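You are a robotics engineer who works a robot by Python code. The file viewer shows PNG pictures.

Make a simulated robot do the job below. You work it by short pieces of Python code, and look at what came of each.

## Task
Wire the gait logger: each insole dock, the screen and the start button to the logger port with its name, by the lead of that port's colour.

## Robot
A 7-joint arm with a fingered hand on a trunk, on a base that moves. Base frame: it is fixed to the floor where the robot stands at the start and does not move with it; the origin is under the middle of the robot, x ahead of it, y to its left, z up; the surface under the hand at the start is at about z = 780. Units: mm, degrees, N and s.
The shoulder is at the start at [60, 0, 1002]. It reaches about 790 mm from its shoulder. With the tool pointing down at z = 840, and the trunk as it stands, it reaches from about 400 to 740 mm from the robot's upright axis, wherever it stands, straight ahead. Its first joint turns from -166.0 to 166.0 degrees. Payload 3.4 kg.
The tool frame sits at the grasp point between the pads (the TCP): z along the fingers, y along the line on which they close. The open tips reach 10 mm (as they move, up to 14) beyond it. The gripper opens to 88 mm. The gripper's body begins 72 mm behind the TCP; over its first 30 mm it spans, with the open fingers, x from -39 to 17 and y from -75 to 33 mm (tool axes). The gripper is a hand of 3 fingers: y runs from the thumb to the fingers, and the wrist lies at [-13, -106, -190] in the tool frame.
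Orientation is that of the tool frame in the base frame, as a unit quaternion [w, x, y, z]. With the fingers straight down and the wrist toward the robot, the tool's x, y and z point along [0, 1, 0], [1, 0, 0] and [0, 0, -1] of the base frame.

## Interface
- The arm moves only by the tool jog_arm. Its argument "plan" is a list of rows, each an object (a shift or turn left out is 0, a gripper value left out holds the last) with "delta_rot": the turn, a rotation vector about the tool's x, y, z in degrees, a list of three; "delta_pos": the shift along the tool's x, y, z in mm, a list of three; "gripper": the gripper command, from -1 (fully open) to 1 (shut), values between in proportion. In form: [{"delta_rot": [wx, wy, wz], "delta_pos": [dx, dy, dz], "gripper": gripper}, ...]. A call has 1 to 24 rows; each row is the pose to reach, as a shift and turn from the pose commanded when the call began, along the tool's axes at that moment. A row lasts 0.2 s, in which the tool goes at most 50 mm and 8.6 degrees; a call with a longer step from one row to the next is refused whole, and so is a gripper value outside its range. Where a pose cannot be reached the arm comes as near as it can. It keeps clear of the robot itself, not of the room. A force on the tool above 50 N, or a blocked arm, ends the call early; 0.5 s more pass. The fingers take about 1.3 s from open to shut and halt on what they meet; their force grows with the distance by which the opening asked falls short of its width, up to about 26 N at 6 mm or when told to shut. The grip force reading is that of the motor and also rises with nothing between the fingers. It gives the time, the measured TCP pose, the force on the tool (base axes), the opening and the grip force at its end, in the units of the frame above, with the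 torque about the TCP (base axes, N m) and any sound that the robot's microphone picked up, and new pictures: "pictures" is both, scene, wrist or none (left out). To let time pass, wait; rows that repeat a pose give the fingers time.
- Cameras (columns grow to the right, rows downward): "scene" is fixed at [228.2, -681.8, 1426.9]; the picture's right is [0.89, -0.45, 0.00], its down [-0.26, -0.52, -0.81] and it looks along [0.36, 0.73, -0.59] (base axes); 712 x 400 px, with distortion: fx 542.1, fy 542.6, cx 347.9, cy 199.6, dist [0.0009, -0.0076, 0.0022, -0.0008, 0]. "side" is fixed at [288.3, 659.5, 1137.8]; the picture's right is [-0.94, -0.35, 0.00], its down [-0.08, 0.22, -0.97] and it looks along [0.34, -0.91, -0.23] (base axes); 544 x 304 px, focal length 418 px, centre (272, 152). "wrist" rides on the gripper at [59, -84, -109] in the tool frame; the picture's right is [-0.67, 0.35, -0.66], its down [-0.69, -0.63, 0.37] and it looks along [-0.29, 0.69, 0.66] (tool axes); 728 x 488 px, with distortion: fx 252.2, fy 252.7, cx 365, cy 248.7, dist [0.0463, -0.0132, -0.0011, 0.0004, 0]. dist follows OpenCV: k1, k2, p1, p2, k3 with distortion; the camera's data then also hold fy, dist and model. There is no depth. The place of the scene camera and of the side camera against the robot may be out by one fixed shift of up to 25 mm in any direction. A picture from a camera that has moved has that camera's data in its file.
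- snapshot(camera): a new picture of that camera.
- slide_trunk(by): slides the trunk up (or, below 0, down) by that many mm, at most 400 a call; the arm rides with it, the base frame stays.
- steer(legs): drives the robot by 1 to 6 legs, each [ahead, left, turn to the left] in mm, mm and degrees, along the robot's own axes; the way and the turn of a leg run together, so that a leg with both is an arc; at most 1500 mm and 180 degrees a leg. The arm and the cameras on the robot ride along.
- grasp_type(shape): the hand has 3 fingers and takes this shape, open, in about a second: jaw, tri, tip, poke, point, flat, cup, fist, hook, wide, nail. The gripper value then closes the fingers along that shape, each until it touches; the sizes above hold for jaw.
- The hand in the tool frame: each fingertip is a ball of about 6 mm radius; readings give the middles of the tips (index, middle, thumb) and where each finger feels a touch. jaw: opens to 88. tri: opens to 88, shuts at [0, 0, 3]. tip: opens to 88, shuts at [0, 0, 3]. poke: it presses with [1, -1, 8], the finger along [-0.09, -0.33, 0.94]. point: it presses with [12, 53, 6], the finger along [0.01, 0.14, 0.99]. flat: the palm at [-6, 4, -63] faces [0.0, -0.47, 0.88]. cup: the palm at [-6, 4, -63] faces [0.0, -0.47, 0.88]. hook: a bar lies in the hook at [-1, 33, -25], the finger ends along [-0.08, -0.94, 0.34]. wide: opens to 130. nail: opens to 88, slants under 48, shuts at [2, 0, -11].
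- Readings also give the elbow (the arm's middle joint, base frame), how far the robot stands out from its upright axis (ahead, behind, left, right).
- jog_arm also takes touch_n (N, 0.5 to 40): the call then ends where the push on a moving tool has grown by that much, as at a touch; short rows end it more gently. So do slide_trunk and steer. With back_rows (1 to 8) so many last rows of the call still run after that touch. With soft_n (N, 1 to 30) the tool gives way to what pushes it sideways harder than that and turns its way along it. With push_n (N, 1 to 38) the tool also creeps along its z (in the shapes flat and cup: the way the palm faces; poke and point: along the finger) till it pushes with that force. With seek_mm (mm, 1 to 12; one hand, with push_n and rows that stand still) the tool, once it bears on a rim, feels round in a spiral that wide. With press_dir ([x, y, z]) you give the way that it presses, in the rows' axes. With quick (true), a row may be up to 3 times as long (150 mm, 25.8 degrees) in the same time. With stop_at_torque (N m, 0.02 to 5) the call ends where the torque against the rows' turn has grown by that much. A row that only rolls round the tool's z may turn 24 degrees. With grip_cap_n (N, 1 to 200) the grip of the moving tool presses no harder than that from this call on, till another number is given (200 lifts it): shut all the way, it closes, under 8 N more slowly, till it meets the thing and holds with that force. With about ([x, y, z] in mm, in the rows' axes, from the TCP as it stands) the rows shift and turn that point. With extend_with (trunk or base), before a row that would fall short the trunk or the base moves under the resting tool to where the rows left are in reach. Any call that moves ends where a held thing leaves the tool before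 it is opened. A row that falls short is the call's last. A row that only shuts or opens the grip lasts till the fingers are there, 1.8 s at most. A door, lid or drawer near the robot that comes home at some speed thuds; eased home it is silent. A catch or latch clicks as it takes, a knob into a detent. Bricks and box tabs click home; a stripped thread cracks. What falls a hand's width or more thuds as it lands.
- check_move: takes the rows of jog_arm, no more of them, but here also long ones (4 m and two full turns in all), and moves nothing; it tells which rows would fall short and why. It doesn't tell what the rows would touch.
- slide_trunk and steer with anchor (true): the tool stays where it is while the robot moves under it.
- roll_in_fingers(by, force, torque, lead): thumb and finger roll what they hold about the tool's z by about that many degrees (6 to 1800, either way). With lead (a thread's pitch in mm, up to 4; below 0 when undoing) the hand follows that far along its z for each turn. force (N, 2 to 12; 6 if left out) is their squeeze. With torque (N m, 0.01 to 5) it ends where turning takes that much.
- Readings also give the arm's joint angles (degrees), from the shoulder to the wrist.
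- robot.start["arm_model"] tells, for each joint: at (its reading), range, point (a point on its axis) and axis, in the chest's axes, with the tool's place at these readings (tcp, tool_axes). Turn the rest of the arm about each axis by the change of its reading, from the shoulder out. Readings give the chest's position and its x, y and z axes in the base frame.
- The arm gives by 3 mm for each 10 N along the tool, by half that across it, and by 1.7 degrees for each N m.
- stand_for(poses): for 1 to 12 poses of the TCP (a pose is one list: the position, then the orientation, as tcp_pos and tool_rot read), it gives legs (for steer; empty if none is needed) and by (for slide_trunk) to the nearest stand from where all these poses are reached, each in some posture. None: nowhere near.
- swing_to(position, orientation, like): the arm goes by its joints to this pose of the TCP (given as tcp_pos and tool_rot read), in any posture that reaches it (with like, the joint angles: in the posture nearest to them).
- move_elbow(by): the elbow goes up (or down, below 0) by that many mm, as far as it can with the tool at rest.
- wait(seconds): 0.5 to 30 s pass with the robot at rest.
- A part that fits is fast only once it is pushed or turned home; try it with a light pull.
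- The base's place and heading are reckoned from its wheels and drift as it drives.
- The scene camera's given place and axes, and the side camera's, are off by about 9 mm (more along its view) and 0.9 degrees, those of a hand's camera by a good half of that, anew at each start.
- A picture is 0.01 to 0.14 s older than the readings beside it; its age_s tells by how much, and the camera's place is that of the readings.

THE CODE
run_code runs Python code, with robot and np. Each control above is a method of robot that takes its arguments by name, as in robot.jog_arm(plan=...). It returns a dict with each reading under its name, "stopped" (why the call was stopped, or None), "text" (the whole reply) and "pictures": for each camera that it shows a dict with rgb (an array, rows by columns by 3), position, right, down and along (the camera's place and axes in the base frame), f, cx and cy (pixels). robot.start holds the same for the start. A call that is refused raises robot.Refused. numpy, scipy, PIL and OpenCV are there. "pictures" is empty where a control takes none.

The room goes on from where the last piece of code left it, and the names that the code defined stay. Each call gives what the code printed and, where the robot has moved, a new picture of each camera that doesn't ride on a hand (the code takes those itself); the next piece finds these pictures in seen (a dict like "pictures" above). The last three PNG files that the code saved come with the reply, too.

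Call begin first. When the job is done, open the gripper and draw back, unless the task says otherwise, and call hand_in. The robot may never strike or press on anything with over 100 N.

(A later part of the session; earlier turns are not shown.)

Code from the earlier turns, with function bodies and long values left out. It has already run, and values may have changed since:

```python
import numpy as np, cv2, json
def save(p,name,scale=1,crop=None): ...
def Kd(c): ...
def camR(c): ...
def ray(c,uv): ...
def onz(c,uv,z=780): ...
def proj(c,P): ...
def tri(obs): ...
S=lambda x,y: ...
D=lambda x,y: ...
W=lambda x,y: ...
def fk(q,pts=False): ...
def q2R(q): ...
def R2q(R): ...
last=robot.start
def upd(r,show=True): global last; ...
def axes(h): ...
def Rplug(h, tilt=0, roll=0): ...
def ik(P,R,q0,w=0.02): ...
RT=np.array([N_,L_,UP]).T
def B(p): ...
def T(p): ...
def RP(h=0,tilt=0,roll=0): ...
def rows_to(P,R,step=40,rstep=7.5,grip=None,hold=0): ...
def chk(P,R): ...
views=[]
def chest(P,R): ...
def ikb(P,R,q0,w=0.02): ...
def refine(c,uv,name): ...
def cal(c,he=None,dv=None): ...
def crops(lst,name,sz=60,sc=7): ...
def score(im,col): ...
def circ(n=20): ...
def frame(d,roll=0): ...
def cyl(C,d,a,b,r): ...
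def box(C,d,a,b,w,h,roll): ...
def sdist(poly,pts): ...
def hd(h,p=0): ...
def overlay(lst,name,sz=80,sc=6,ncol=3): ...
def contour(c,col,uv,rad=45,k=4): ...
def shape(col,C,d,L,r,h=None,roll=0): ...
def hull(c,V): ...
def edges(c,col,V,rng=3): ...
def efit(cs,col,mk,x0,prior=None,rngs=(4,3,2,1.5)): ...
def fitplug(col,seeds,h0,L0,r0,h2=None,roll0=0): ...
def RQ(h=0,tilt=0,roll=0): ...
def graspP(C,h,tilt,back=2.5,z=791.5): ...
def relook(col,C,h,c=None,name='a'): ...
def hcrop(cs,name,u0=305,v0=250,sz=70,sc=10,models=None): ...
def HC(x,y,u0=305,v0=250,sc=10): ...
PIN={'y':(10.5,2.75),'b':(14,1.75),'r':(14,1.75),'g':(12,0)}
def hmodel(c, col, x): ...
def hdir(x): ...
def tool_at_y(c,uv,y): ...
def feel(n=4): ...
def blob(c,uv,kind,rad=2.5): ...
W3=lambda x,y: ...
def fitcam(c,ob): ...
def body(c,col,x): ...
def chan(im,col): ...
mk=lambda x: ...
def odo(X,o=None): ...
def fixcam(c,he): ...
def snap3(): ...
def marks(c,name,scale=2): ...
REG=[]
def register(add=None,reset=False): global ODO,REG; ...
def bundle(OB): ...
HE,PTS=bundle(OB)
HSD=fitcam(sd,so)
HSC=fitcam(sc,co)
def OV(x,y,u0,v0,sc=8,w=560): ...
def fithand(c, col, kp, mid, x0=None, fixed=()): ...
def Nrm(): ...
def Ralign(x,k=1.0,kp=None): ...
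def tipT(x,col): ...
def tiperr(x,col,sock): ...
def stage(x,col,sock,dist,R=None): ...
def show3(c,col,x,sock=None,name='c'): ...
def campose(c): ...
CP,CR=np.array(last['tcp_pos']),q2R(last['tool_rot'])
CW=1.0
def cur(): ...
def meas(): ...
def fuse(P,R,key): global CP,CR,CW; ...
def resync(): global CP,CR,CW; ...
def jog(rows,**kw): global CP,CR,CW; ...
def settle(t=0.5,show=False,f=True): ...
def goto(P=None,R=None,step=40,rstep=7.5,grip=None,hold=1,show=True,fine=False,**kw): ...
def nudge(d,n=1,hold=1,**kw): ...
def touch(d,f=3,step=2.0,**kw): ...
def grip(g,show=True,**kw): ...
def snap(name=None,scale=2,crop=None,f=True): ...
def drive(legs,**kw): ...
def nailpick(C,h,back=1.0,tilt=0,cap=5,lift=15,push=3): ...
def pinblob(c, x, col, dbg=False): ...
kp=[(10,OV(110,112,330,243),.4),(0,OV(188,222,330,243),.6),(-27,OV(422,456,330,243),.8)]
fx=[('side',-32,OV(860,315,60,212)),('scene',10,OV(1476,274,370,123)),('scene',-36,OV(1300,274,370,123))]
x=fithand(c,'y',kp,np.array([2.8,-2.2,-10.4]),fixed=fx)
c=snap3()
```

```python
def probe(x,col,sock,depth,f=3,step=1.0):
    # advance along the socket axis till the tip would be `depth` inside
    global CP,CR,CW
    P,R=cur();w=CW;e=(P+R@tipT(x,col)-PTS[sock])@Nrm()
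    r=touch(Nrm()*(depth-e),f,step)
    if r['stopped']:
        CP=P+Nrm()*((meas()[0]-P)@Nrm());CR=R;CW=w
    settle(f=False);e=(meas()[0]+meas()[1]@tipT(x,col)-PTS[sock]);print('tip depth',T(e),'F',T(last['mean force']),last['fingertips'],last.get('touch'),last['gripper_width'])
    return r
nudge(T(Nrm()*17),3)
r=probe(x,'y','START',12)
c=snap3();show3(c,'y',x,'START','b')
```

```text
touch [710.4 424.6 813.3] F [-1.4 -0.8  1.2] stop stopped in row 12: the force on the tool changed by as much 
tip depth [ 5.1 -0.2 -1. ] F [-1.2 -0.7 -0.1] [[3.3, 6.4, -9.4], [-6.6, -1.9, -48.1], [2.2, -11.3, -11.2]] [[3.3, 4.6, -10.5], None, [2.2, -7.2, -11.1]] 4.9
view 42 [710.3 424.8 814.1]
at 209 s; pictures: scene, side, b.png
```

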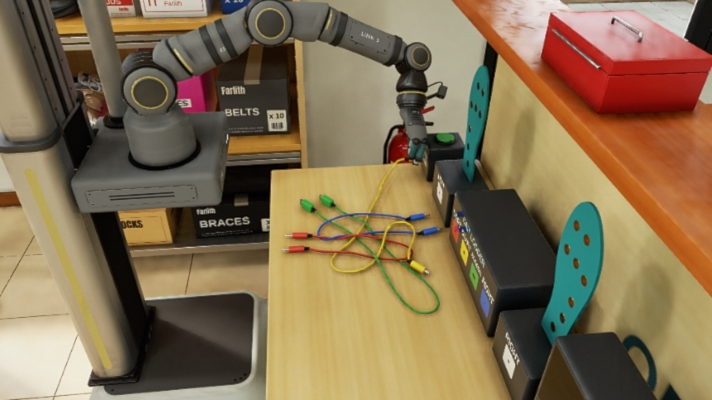

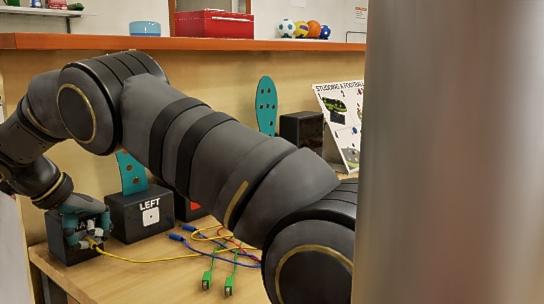

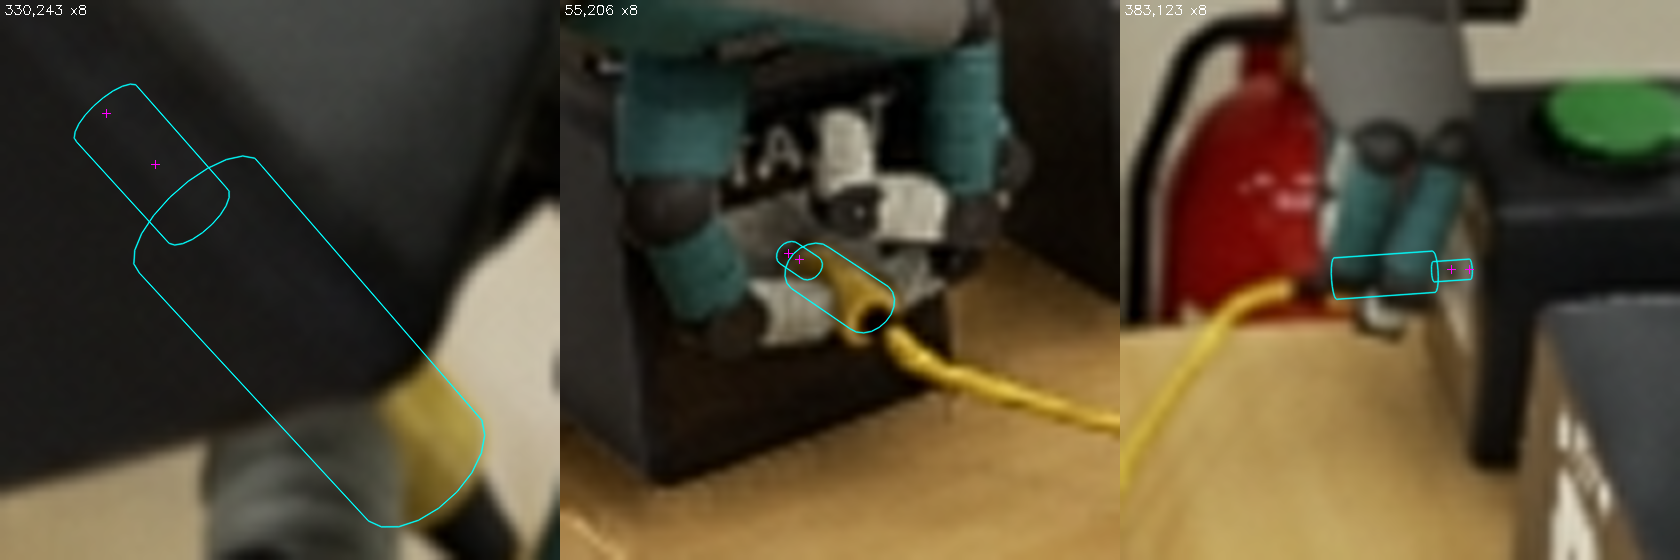

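```python
def pushin(x,col,sock,fmax=12,nmax=8,st=1.5):
    for k in range(nmax):
        r=nudge(T(Nrm()*st),1,2)
        e=T(meas()[0]+meas()[1]@tipT(x,col)-PTS[sock]);F=T(last['mean force'])
        extra=[l for l in r['text'].split('\n') if any(w in l for w in('click','sound','hear','thud'))]
        print('depth',e,'cmd',round((CP+CR@tipT(x,col)-PTS[sock])@Nrm(),1),'F',F,last['fingertips'][0],last['fingertips'][2],last['gripper_width'],extra)
        if -F[0]>fmax or r['stopped']: break
pushin(x,'y','START',11,7)
c=snap(f=False);c['side']=fixcam(robot.snapshot(camera='side')['pictures']['side'],HSD);c['scene']=fixcam(robot.snapshot(camera='scene')['pictures']['scene'],HSC);show3(c,'y',x,'START','b')
```

```text
depth [ 5.4 -0.3 -0.6] cmd 6.5 F [-2.7 -1.   0.2] [3.3, 6.4, -9.4] [2.2, -11.3, -11.2] 4.9 []
depth [ 4.9 -1.5 -2.1] cmd 8.0 F [-5.1 -0.5 -0.2] [3.3, 6.4, -9.4] [2.2, -11.3, -11.2] 4.8 []
depth [ 7.7 -2.2 -1.1] cmd 9.5 F [-6.3 -1.3  0. ] [3.3, 6.4, -9.4] [0.5, -10.9, -11.0] 4.8 []
depth [ 8.3 -2.5 -0.8] cmd 11.0 F [-8.2 -1.  -0.3] [3.3, 6.4, -9.4] [0.5, -10.9, -11.0] 4.9 []
depth [ 8.6 -1.3 -0.8] cmd 12.5 F [-9.8 -0.6 -0.4] [3.3, 6.4, -9.4] [0.5, -10.9, -11.0] 4.8 []
depth [10.9 -2.  -0.6] cmd 14.0 F [-7.2 -0.3 -0.2] [2.7, 7.2, -11.1] [0.8, -10.1, -12.4] 4.9 []
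depth [13.2 -1.3 -1.5] cmd 15.5 F [-8.8 -1.2 -0.3] [2.7, 7.2, -11.1] [1.2, -9.8, -12.1] 5.1 []
view 43 [717.5 423.5 812.9]
at 215 s; pictures: scene, side, b.png
```

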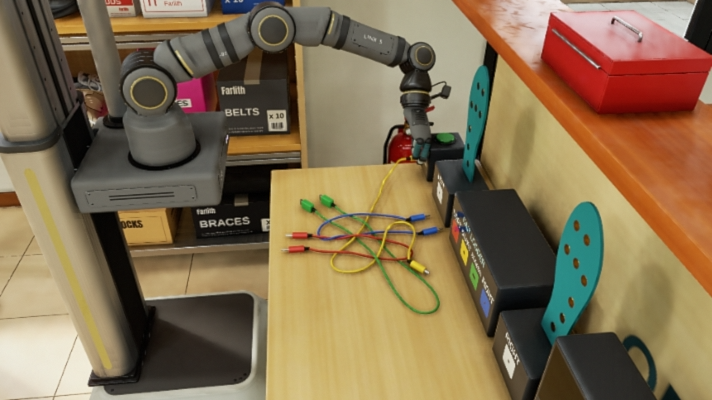

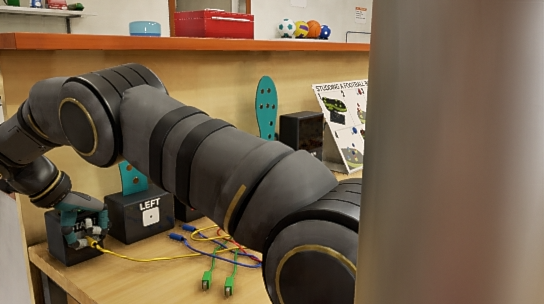

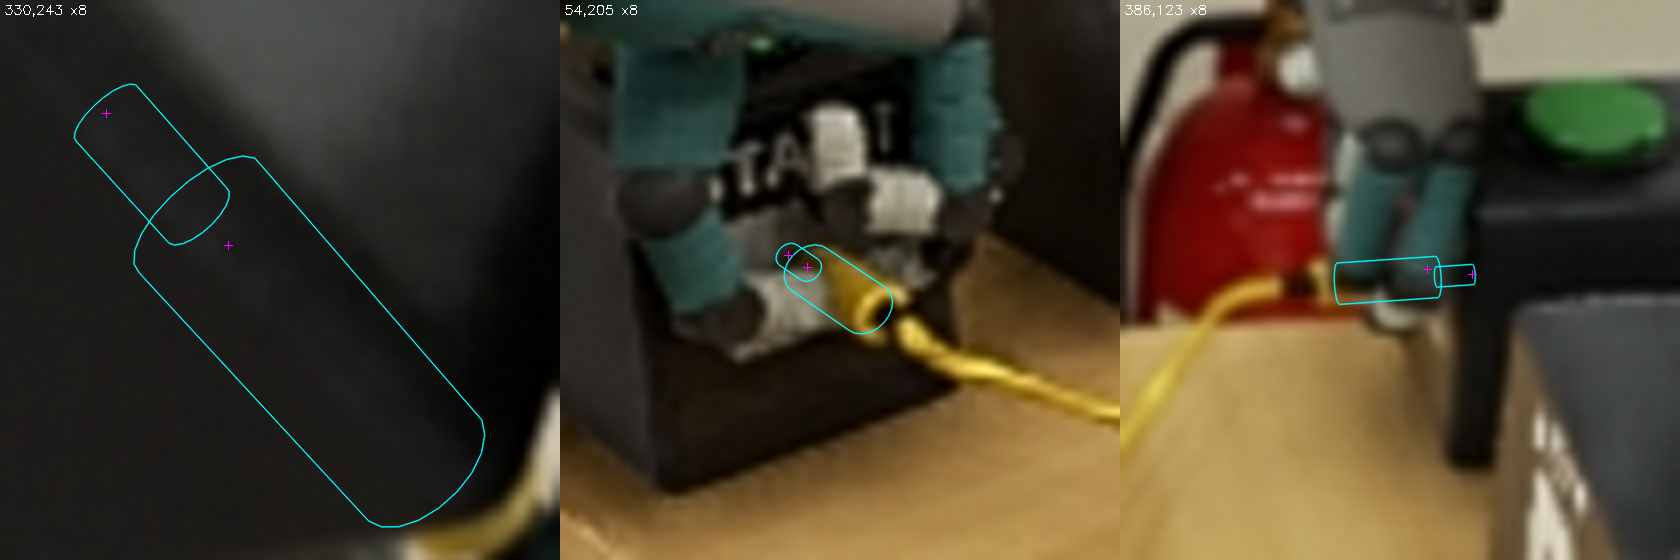

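```python
def snap3(f=True):
    c=snap(f=f);c['side']=fixcam(robot.snapshot(camera='side')['pictures']['side'],HSD);c['scene']=fixcam(robot.snapshot(camera='scene')['pictures']['scene'],HSC);return c
nudge(T(-Nrm()*3.5)+[0,0.5,0],2,2);print(T(last['mean force']))
grip(1,grip_cap_n=20);feel(2)
c=snap3(False);show3(c,'y',x,'START','a')
pushin(x,'y','START',15,7);print(last['text'])
c=snap3(False);show3(c,'y',x,'START','b')
```

```text
[-2.7 -1.  -0.1]
grip 5.0 19.8 None
tips [[2.7, 7.2, -11.1], [-6.6, -1.9, -48.1], [3.1, -9.6, -12.4]] touch [[3.0, 4.9, -10.1], [nan, nan, nan], [3.7, -7.1, -11.7]] w 4.9 gf 20.4
view 44 [716.  425.4 813.3]
depth [11.4  0.3  0. ] cmd 13.4 F [-5.4 -0.6 -0.5] [2.7, 7.2, -11.1] [3.2, -9.9, -11.3] 4.7 []
depth [11.8 -0.  -1.2] cmd 14.9 F [-6.5 -0.5 -0.7] [2.7, 7.2, -11.1] [3.2, -9.9, -11.3] 4.4 []
depth [12.7  0.8 -1.1] cmd 16.4 F [-11.2  -0.7  -0.2] [2.9, 6.8, -9.9] [2.4, -10.1, -11.9] 4.1 []
depth [13.6 -1.2  1.1] cmd 17.9 F [-12.4  -0.6  -0.7] [2.9, 6.8, -9.9] [2.4, -10.1, -11.9] 4.2 []
depth [15.2  0.9 -0.9] cmd 19.4 F [-12.7  -0.7   0.3] [2.9, 6.8, -9.9] [2.4, -10.1, -11.9] 4.2 []
SOUND heard snap
depth [16.4 -1.2  0.2] cmd 20.9 F [-16.5   0.2   0.3] [2.9, 6.8, -9.9] [2.4, -10.1, -11.9] 4.2 ['heard: snap']
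time_s: 221.8
tcp_pos: [825.3, 140.0, 814.3]
tool_rot: [-0.008, 0.98, -0.195, -0.046]
ft_force: [-16.0, 6.9, -0.5]
mean force: [-15.39, 6.02, 0.26]
torque: [-0.16, -0.45, -0.03]
gripper_width: 4.2
finger_force: 20.0
shape: nail
fingertips: [[2.9, 6.8, -9.9], [-6.6, -1.9, -48.1], [2.4, -10.1, -11.9]]
touch: [[3.1, 5.3, -10.3], -, [2.3, -7.0, -12.0]]
joint angles: [-10.4, 64.6, -10.7, 47.0, -27.0, 79.9, 102.4]
elbow: [583.8, 330.2, 1083.1]
joints allow a turn about the tool's z of: [10.0, -160.0]
trunk travel left (down, up): [-475.0, 115.0]
robot x, y, heading: [279.0, 397.9, -20.7]
stands out: [690.0, 277.0, 282.0, 272.0]
chest position: [282.0, 400.1, 1000.9]
chest axes: [[0.9353, -0.3538, 0.0018], [0.3538, 0.9353, -0.0007], [-0.0014, 0.0013, 1.0]]
heard: snap
view 45 [721.8 424.6 814.4]
at 222 s; pictures: scene, side, a.png, b.png
```

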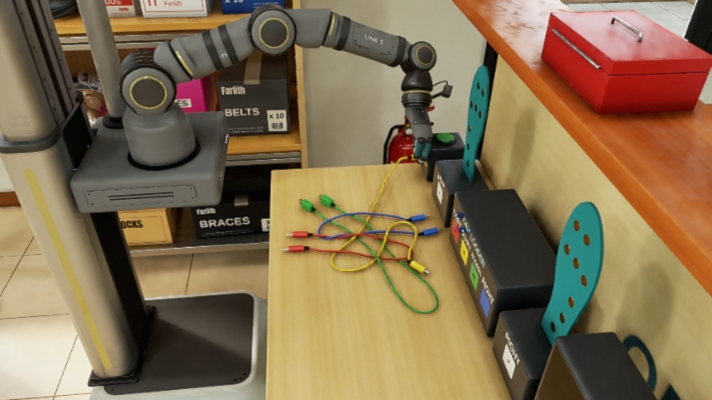

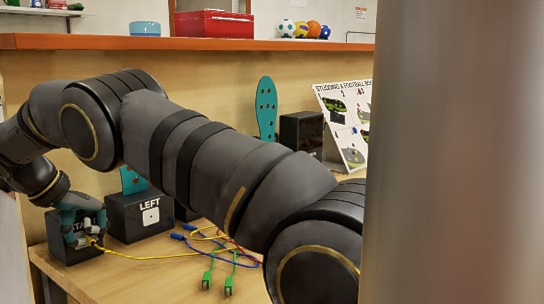

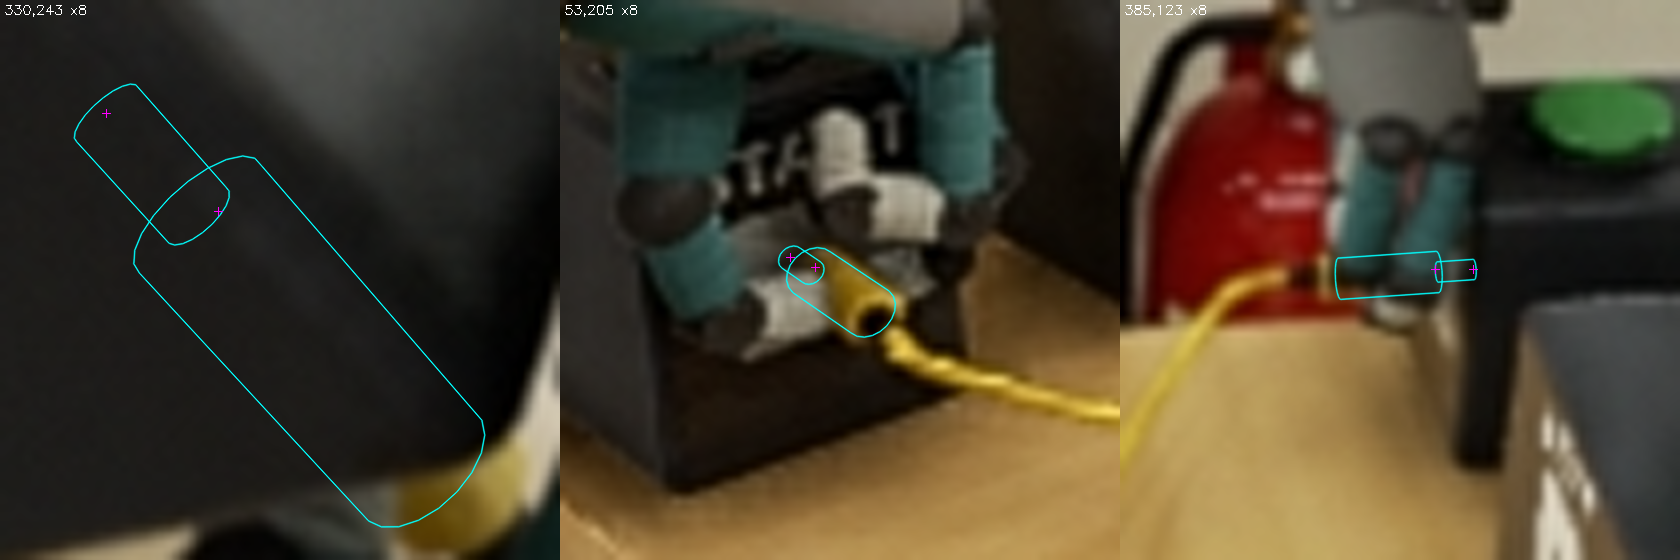

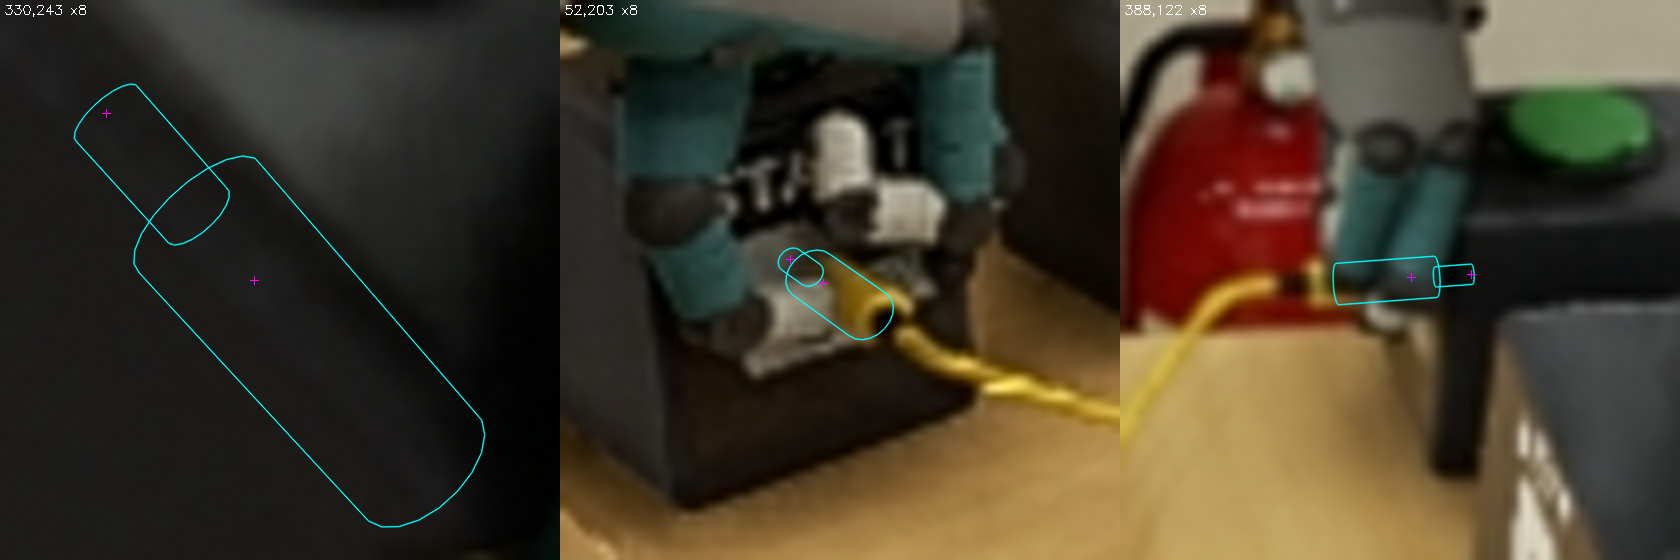

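```python
def release(pull=True,op=0.45):
    for k in range(12):
        F=T(last['mean force'])
        if F[0]>(1.5 if pull else -1.0): break
        nudge(T(-Nrm()*(2.5 if F[0]<-7 else 1.2)),1,2);print('ease F',T(last['mean force']),T(meas()[0]))
    if pull: nudge(T(Nrm()*1.0),1,1)
    grip(op);settle();print(last.get('touch'),T(last['mean force']))
    nudge([-6,0,8],2,0);nudge([-25,0,35],3,1);settle()
release()
goto(B([640,410,850]),RQ(25,0),step=15)
c=snap3();overlay([(cc,[cyl(PTS['START'],Nrm(),-27,0,5.6)],PTS['START']) for cc in(cal(c),c['side'],c['scene'])],'b',70,8);save(c,'a',2)
```

```text
ease F [-11.3   0.3   0.7] [721.4 424.  814.2]
ease F [-4.9 -0.9  1.1] [720.3 424.2 814.3]
ease F [-2.6 -0.3  0.7] [719.8 424.1 814.3]
ease F [ 2.4 -0.4  0.6] [718.1 424.1 814.3]
grip 24.4 0.1 None
None [ 0.   0.4 -0.2]
at [639.5 410.5 850.6] err 1.0 F [ 0.1 -0.2 -0.4] w 24.2 q [-16.3, 26.9, -14.5, 105.2, -42.9, 43.1, 99.9]
view 46 [639.3 411.1 850.5]
at 233 s; pictures: scene, side, b.png, a.png
```

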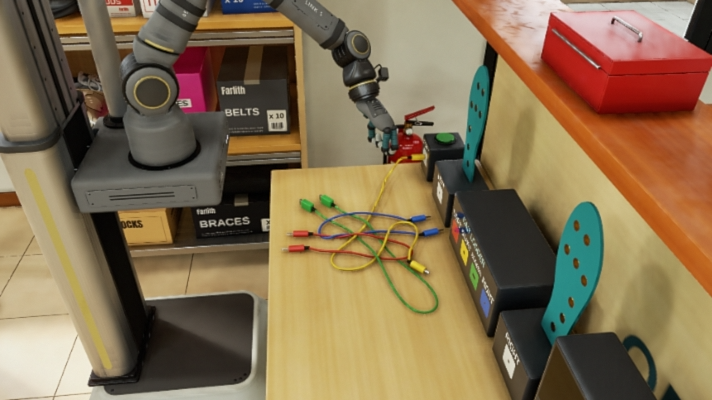

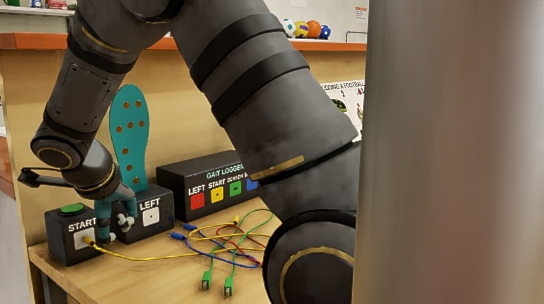

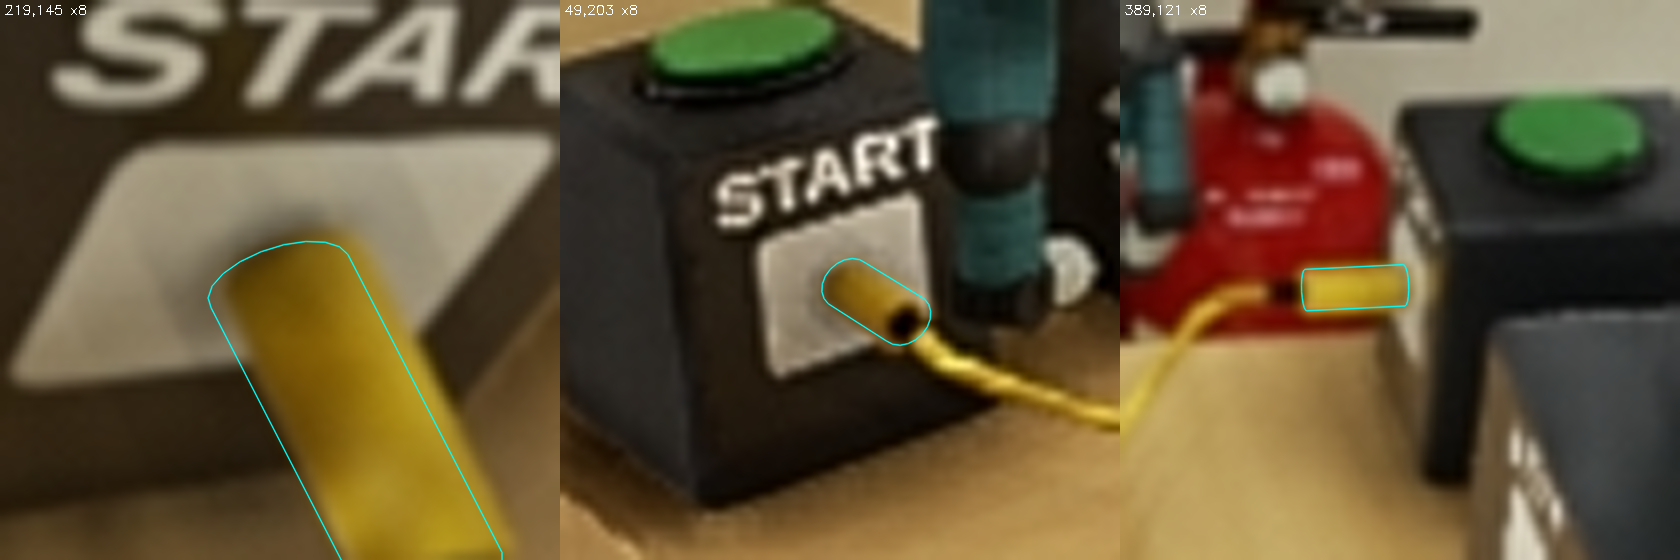

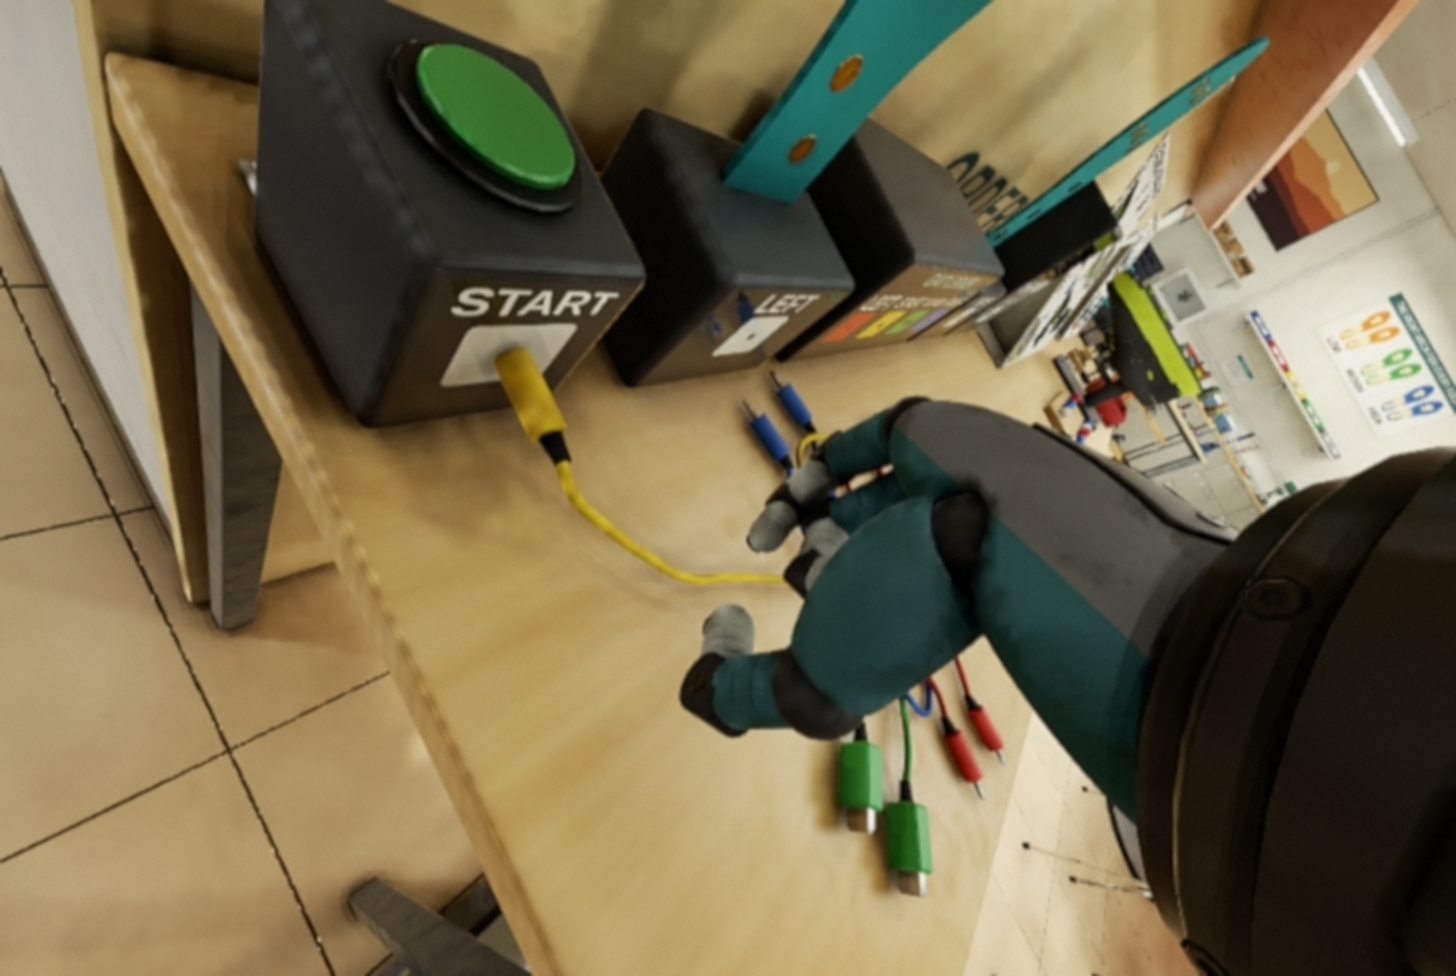

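```python
goto(B([590,430,930]),RQ(90,0))
drive([[0,-260,0]])
goto(B([600,150,900]),RQ(95,0));c=snap3();m=marks(c,'a')
goto(B([610,130,860]),RP(-60,0));c=snap3();m=marks(c,'b')
```

```text
at [590.5 429.5 930.3] err 0.7 F [ 0.2 -0.4 -0.6] w 24.2 q [5.1, -1.3, -5.9, 124.7, 18.1, 20.9, -25.7]
None [190.9, 150.4, -20.6] [ 123.1  209.4 1001.4] [519.0, 278.0, 281.0, 268.0]
at [601.4 150.3 900.2] err 1.4 F [0.2 0.4 0.1] w 24.2 q [7.8, 5.9, -7.1, 123.0, 38.5, 19.4, -51.9]
view 47 [601.3 150.5 899.9]
{'L1': [683.0, 148.0], 'L2': [704.0, 67.0], 'LEFT': [566.0, 259.0], 'Lblu': [885.0, 635.0], 'Lgrn': [832.0, 573.0], 'Lred': [712.0, 432.0], 'Lyel': [774.0, 505.0], 'R1': [1077.0, 674.0], 'R2': [1139.0, 679.0], 'R3': [1216.0, 679.0], 'R4': [1309.0, 614.0], 'R5': [1330.0, 647.0], 'R6': [1334.0, 679.0], 'R8': [1455.0, 638.0], 'RIGHT': [976.0, 742.0], 'START': [349.0, 2.0], 'SCREEN': [1081.0, 865.0]}
at [609.6 129.8 860.2] err 0.5 F [-0.  -0.2 -0.2] w 24.2 q [21.1, 19.4, -2.5, 113.3, 55.5, 36.9, -95.9]
view 48 [609.3 129.7 860.1]
{'L1': [849.0, 193.0], 'L2': [887.0, 125.0], 'L3': [948.0, 45.0], 'L6': [1118.0, 2.0], 'LEFT': [715.0, 263.0], 'Lblu': [951.0, 764.0], 'Lgrn': [898.0, 653.0], 'Lred': [802.0, 451.0], 'Lyel': [849.0, 549.0], 'R1': [1237.0, 936.0], 'R2': [1345.0, 976.0], 'START': [620.0, 59.0]}
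at 242 s; pictures: scene, side, a.png, b.png
```

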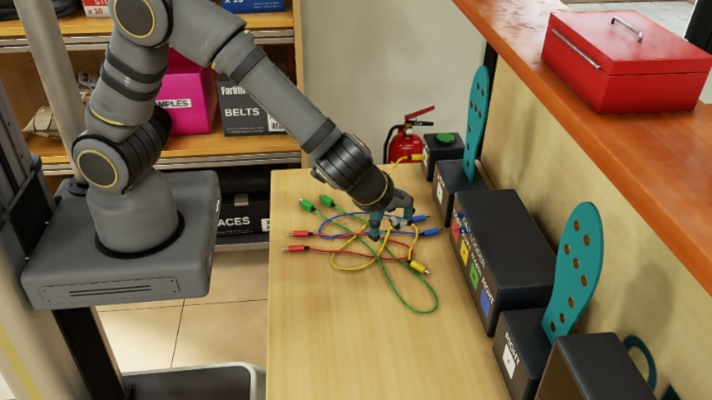

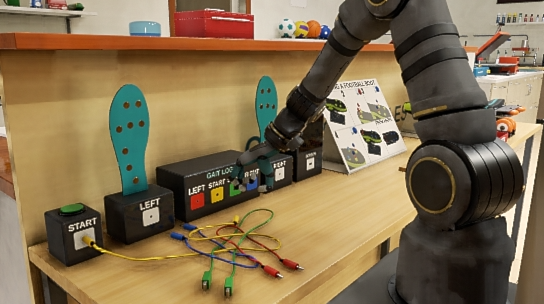

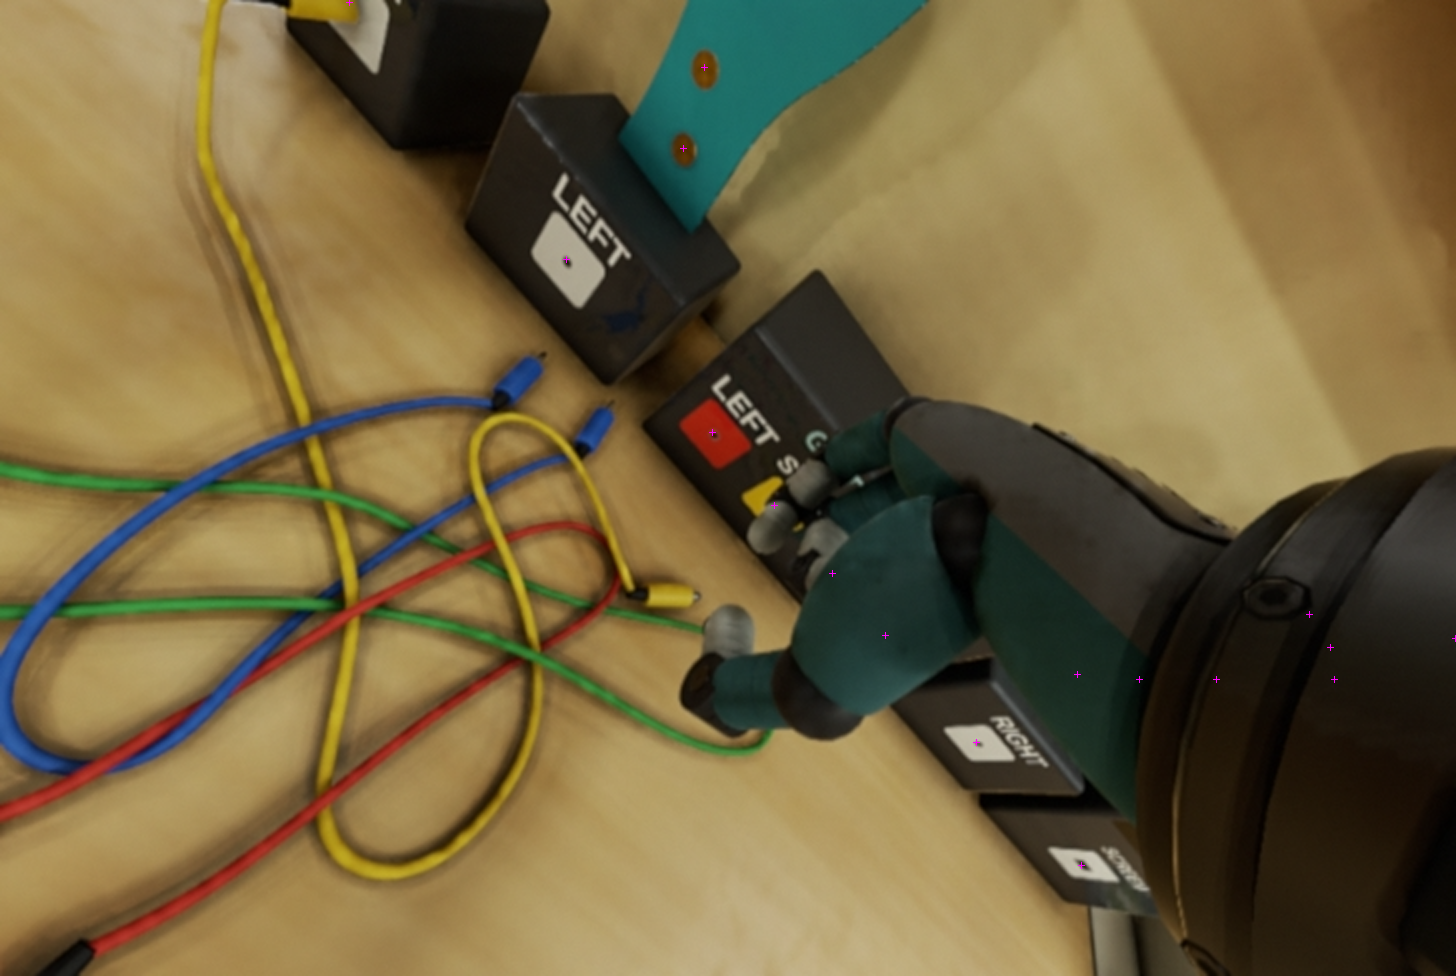

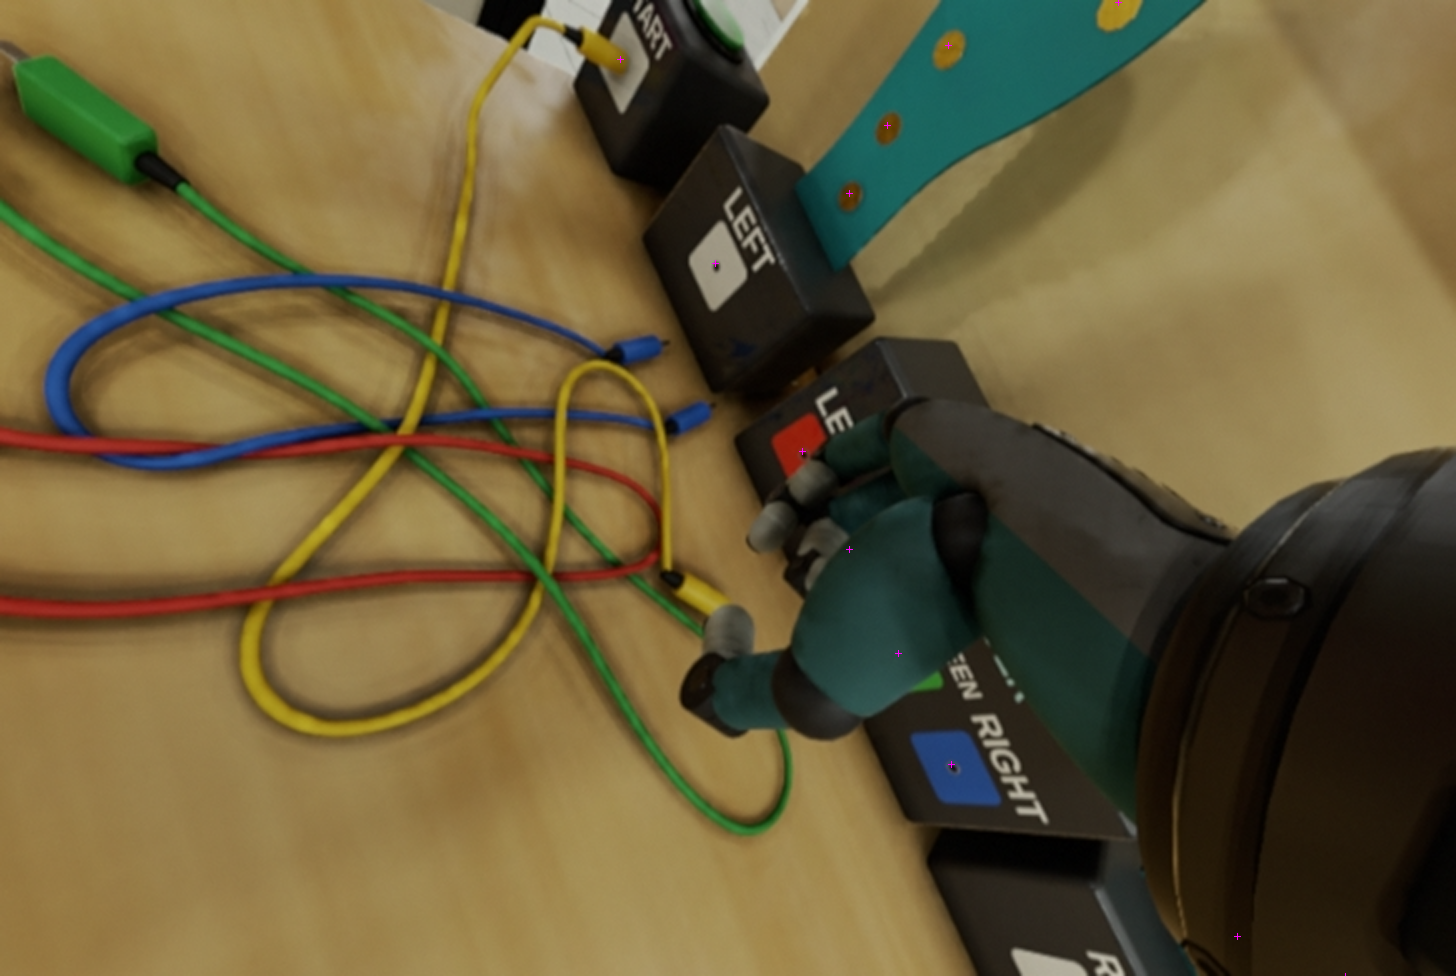

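```python
register((47,dict(LEFT=(567,262),Lred=(714,435),RIGHT=(978,744),L1=(684,150),L2=(705,70))),True)
register((48,dict(LEFT=(716,266),Lred=(804,454),Lblu=(953,768),L1=(850,196),L2=(888,128),L3=(949,49))))
def topmap(cs,name,n0=400,n1=740,l0=-60,l1=380,z=783,s=2.4,pts=()):
    ims=[]
    for c in cs:
        ll,nn=np.meshgrid(l1-np.arange(int((l1-l0)*s))/s,n1-np.arange(int((n1-n0)*s))/s)
        X=np.stack([nn,ll,np.full_like(nn,z)],-1).reshape(-1,3)@RT.T
        Q=(X-c['position'])@camR(c);K,d=Kd(c);zz=np.maximum(Q[:,2],1);a,b=Q[:,0]/zz,Q[:,1]/zz;r2=a*a+b*b;k=1+d[0]*r2+d[1]*r2*r2
        u=K[0,0]*(a*k+2*d[2]*a*b+d[3]*(r2+2*a*a))+K[0,2];v=K[1,1]*(b*k+d[2]*(r2+2*b*b)+2*d[3]*a*b)+K[1,2];u[(r2>3.6)|(Q[:,2]<1)]=-9
        im=cv2.remap(c['rgb'],u.reshape(nn.shape).astype(np.float32),v.reshape(nn.shape).astype(np.float32),cv2.INTER_CUBIC)
        for n in range(int(np.ceil(n0/50))*50,n1,50):
            y=int((n1-n)*s);cv2.putText(im,str(n),(2,y+4),0,0.4,(255,255,255),1)
            for l in range(int(np.ceil(l0/50))*50,l1,50): cv2.drawMarker(im,(int((l1-l)*s),y),(255,255,255),cv2.MARKER_CROSS,6,1)
        for l in range(int(np.ceil(l0/50))*50,l1,50): cv2.putText(im,str(l),(int((l1-l)*s)-12,im.shape[0]-4),0,0.4,(255,255,255),1)
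        for p in pts: p=T(p);cv2.circle(im,(int((l1-p[1])*s),int((n1-p[0])*s)),int(6*s),(255,0,255),1)
        ims.append(im)
    save(np.hstack(ims),name)
topmap([cal(views[47]),cal(views[48])],'a',540,740,0,300,s=2.8)
def chan(im,col):
    im=im.astype(float);r,g,b=im[...,0],im[...,1],im[...,2]
    return {'r':r-1.4*g,'b':b-0.7*r,'g':g-0.85*r,'y':g-1.7*b}[col]
```

```text
ODO [0.76, 3.09, 0.12] res [0.1, 0.1, -0.2, -0.1, -0.8, -0.1, -0.2, 0.3, 0.2, 0.2]
ODO [1.1, 2.96, 0.05] res [0.5, 0.1, 0.0, -0.2, -0.7, -0.1, 0.2, 0.4, 0.6, 0.4, -0.3, -0.3, -0.3, 0.2, -0.1, -0.1, -0.3, -0.3, 0.2, -0.2, 0.2, -0.5]
at 242 s; pictures: a.png
```

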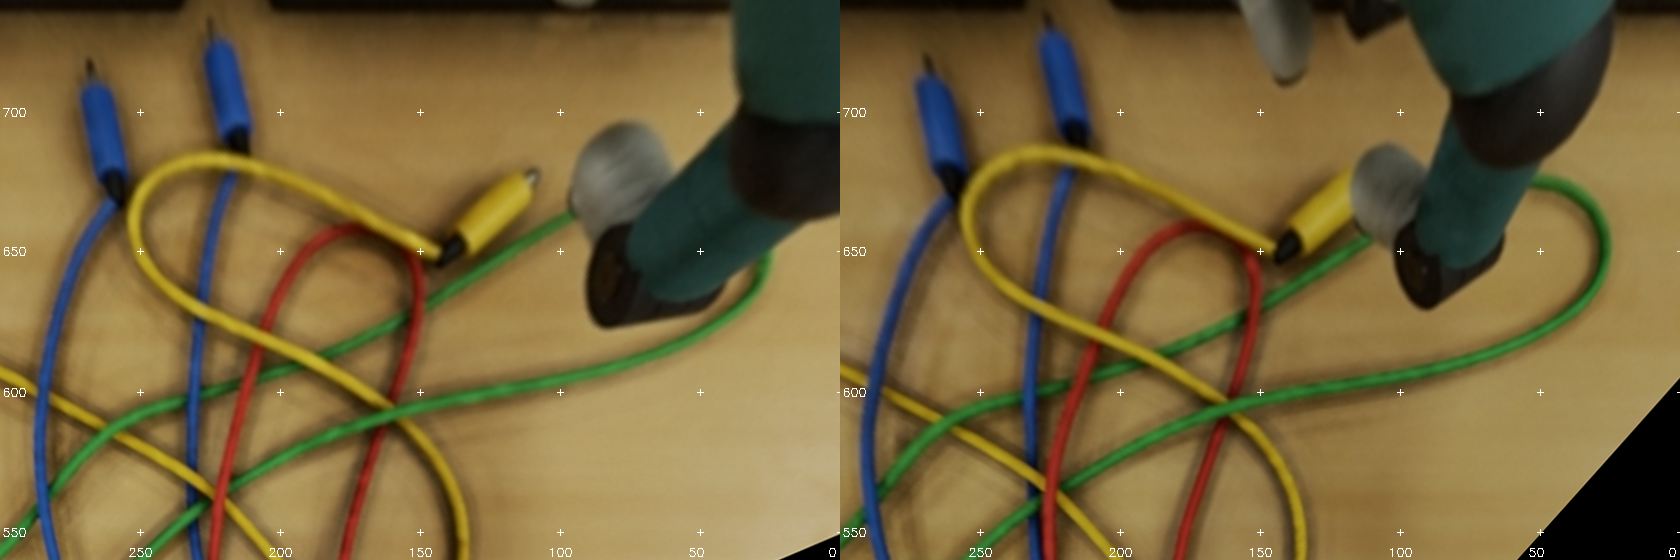

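```python
goto(B([630,90,860]),RP(-90,0))
upd(robot.grasp_type(shape='poke'),False);settle();print(last['fingertips'],last['gripper_width'])
def sweep(a,b,R=None,step=4):
    R=cur()[1] if R is None else R;tip=np.array(last['fingertips'][0])
    P=B([a[0],a[1],780.5+6.5])-R@tip
    goto(P+[0,0,25],R,step=20,show=False);goto(P+[0,0,5],R,step=10,show=False);touch([0,0,-10],2,1.0)
    nudge([0,0,0.5]);nudge([b[0]-a[0],b[1]-a[1],0],int(np.hypot(b[0]-a[0],b[1]-a[1])/step)+1);print('F',T(last['ft_force']))
    nudge(np.r_[-3*(np.array(b)-a)/np.linalg.norm(np.array(b)-a),0]);nudge([0,0,35],3);settle()
sweep((682,90),(632,92))
goto(B([590,150,880]),RP(-80,0));c=snap3();save(c,'b',2);topmap([cal(c)],'a',540,740,0,300,s=3.5)
```

```text
at [629.7  89.9 859.6] err 0.5 F [ 0.3 -0.4 -0.1] w 24.2 q [14.3, 19.0, -8.1, 114.7, 54.7, 18.8, -69.4]
[[2.5, 0.9, 2.8], [-8.7, -3.1, -39.3], [5.2, -1.3, -34.1]] 0.3
touch [682.   87.5 789.7] F [-0.3 -0.4  1.2] stop stopped in row 9: the force on the tool changed by as much a
F [ 2.5 -0.   3.4]
at [590.4 150.3 879.2] err 1.0 F [ 0.2 -0.3  0.1] w 0.3 q [19.0, 7.7, 2.5, 125.4, 49.8, 19.6, -69.6]
view 49 [590.3 150.5 879.3]
at 260 s; pictures: scene, side, b.png, a.png
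```

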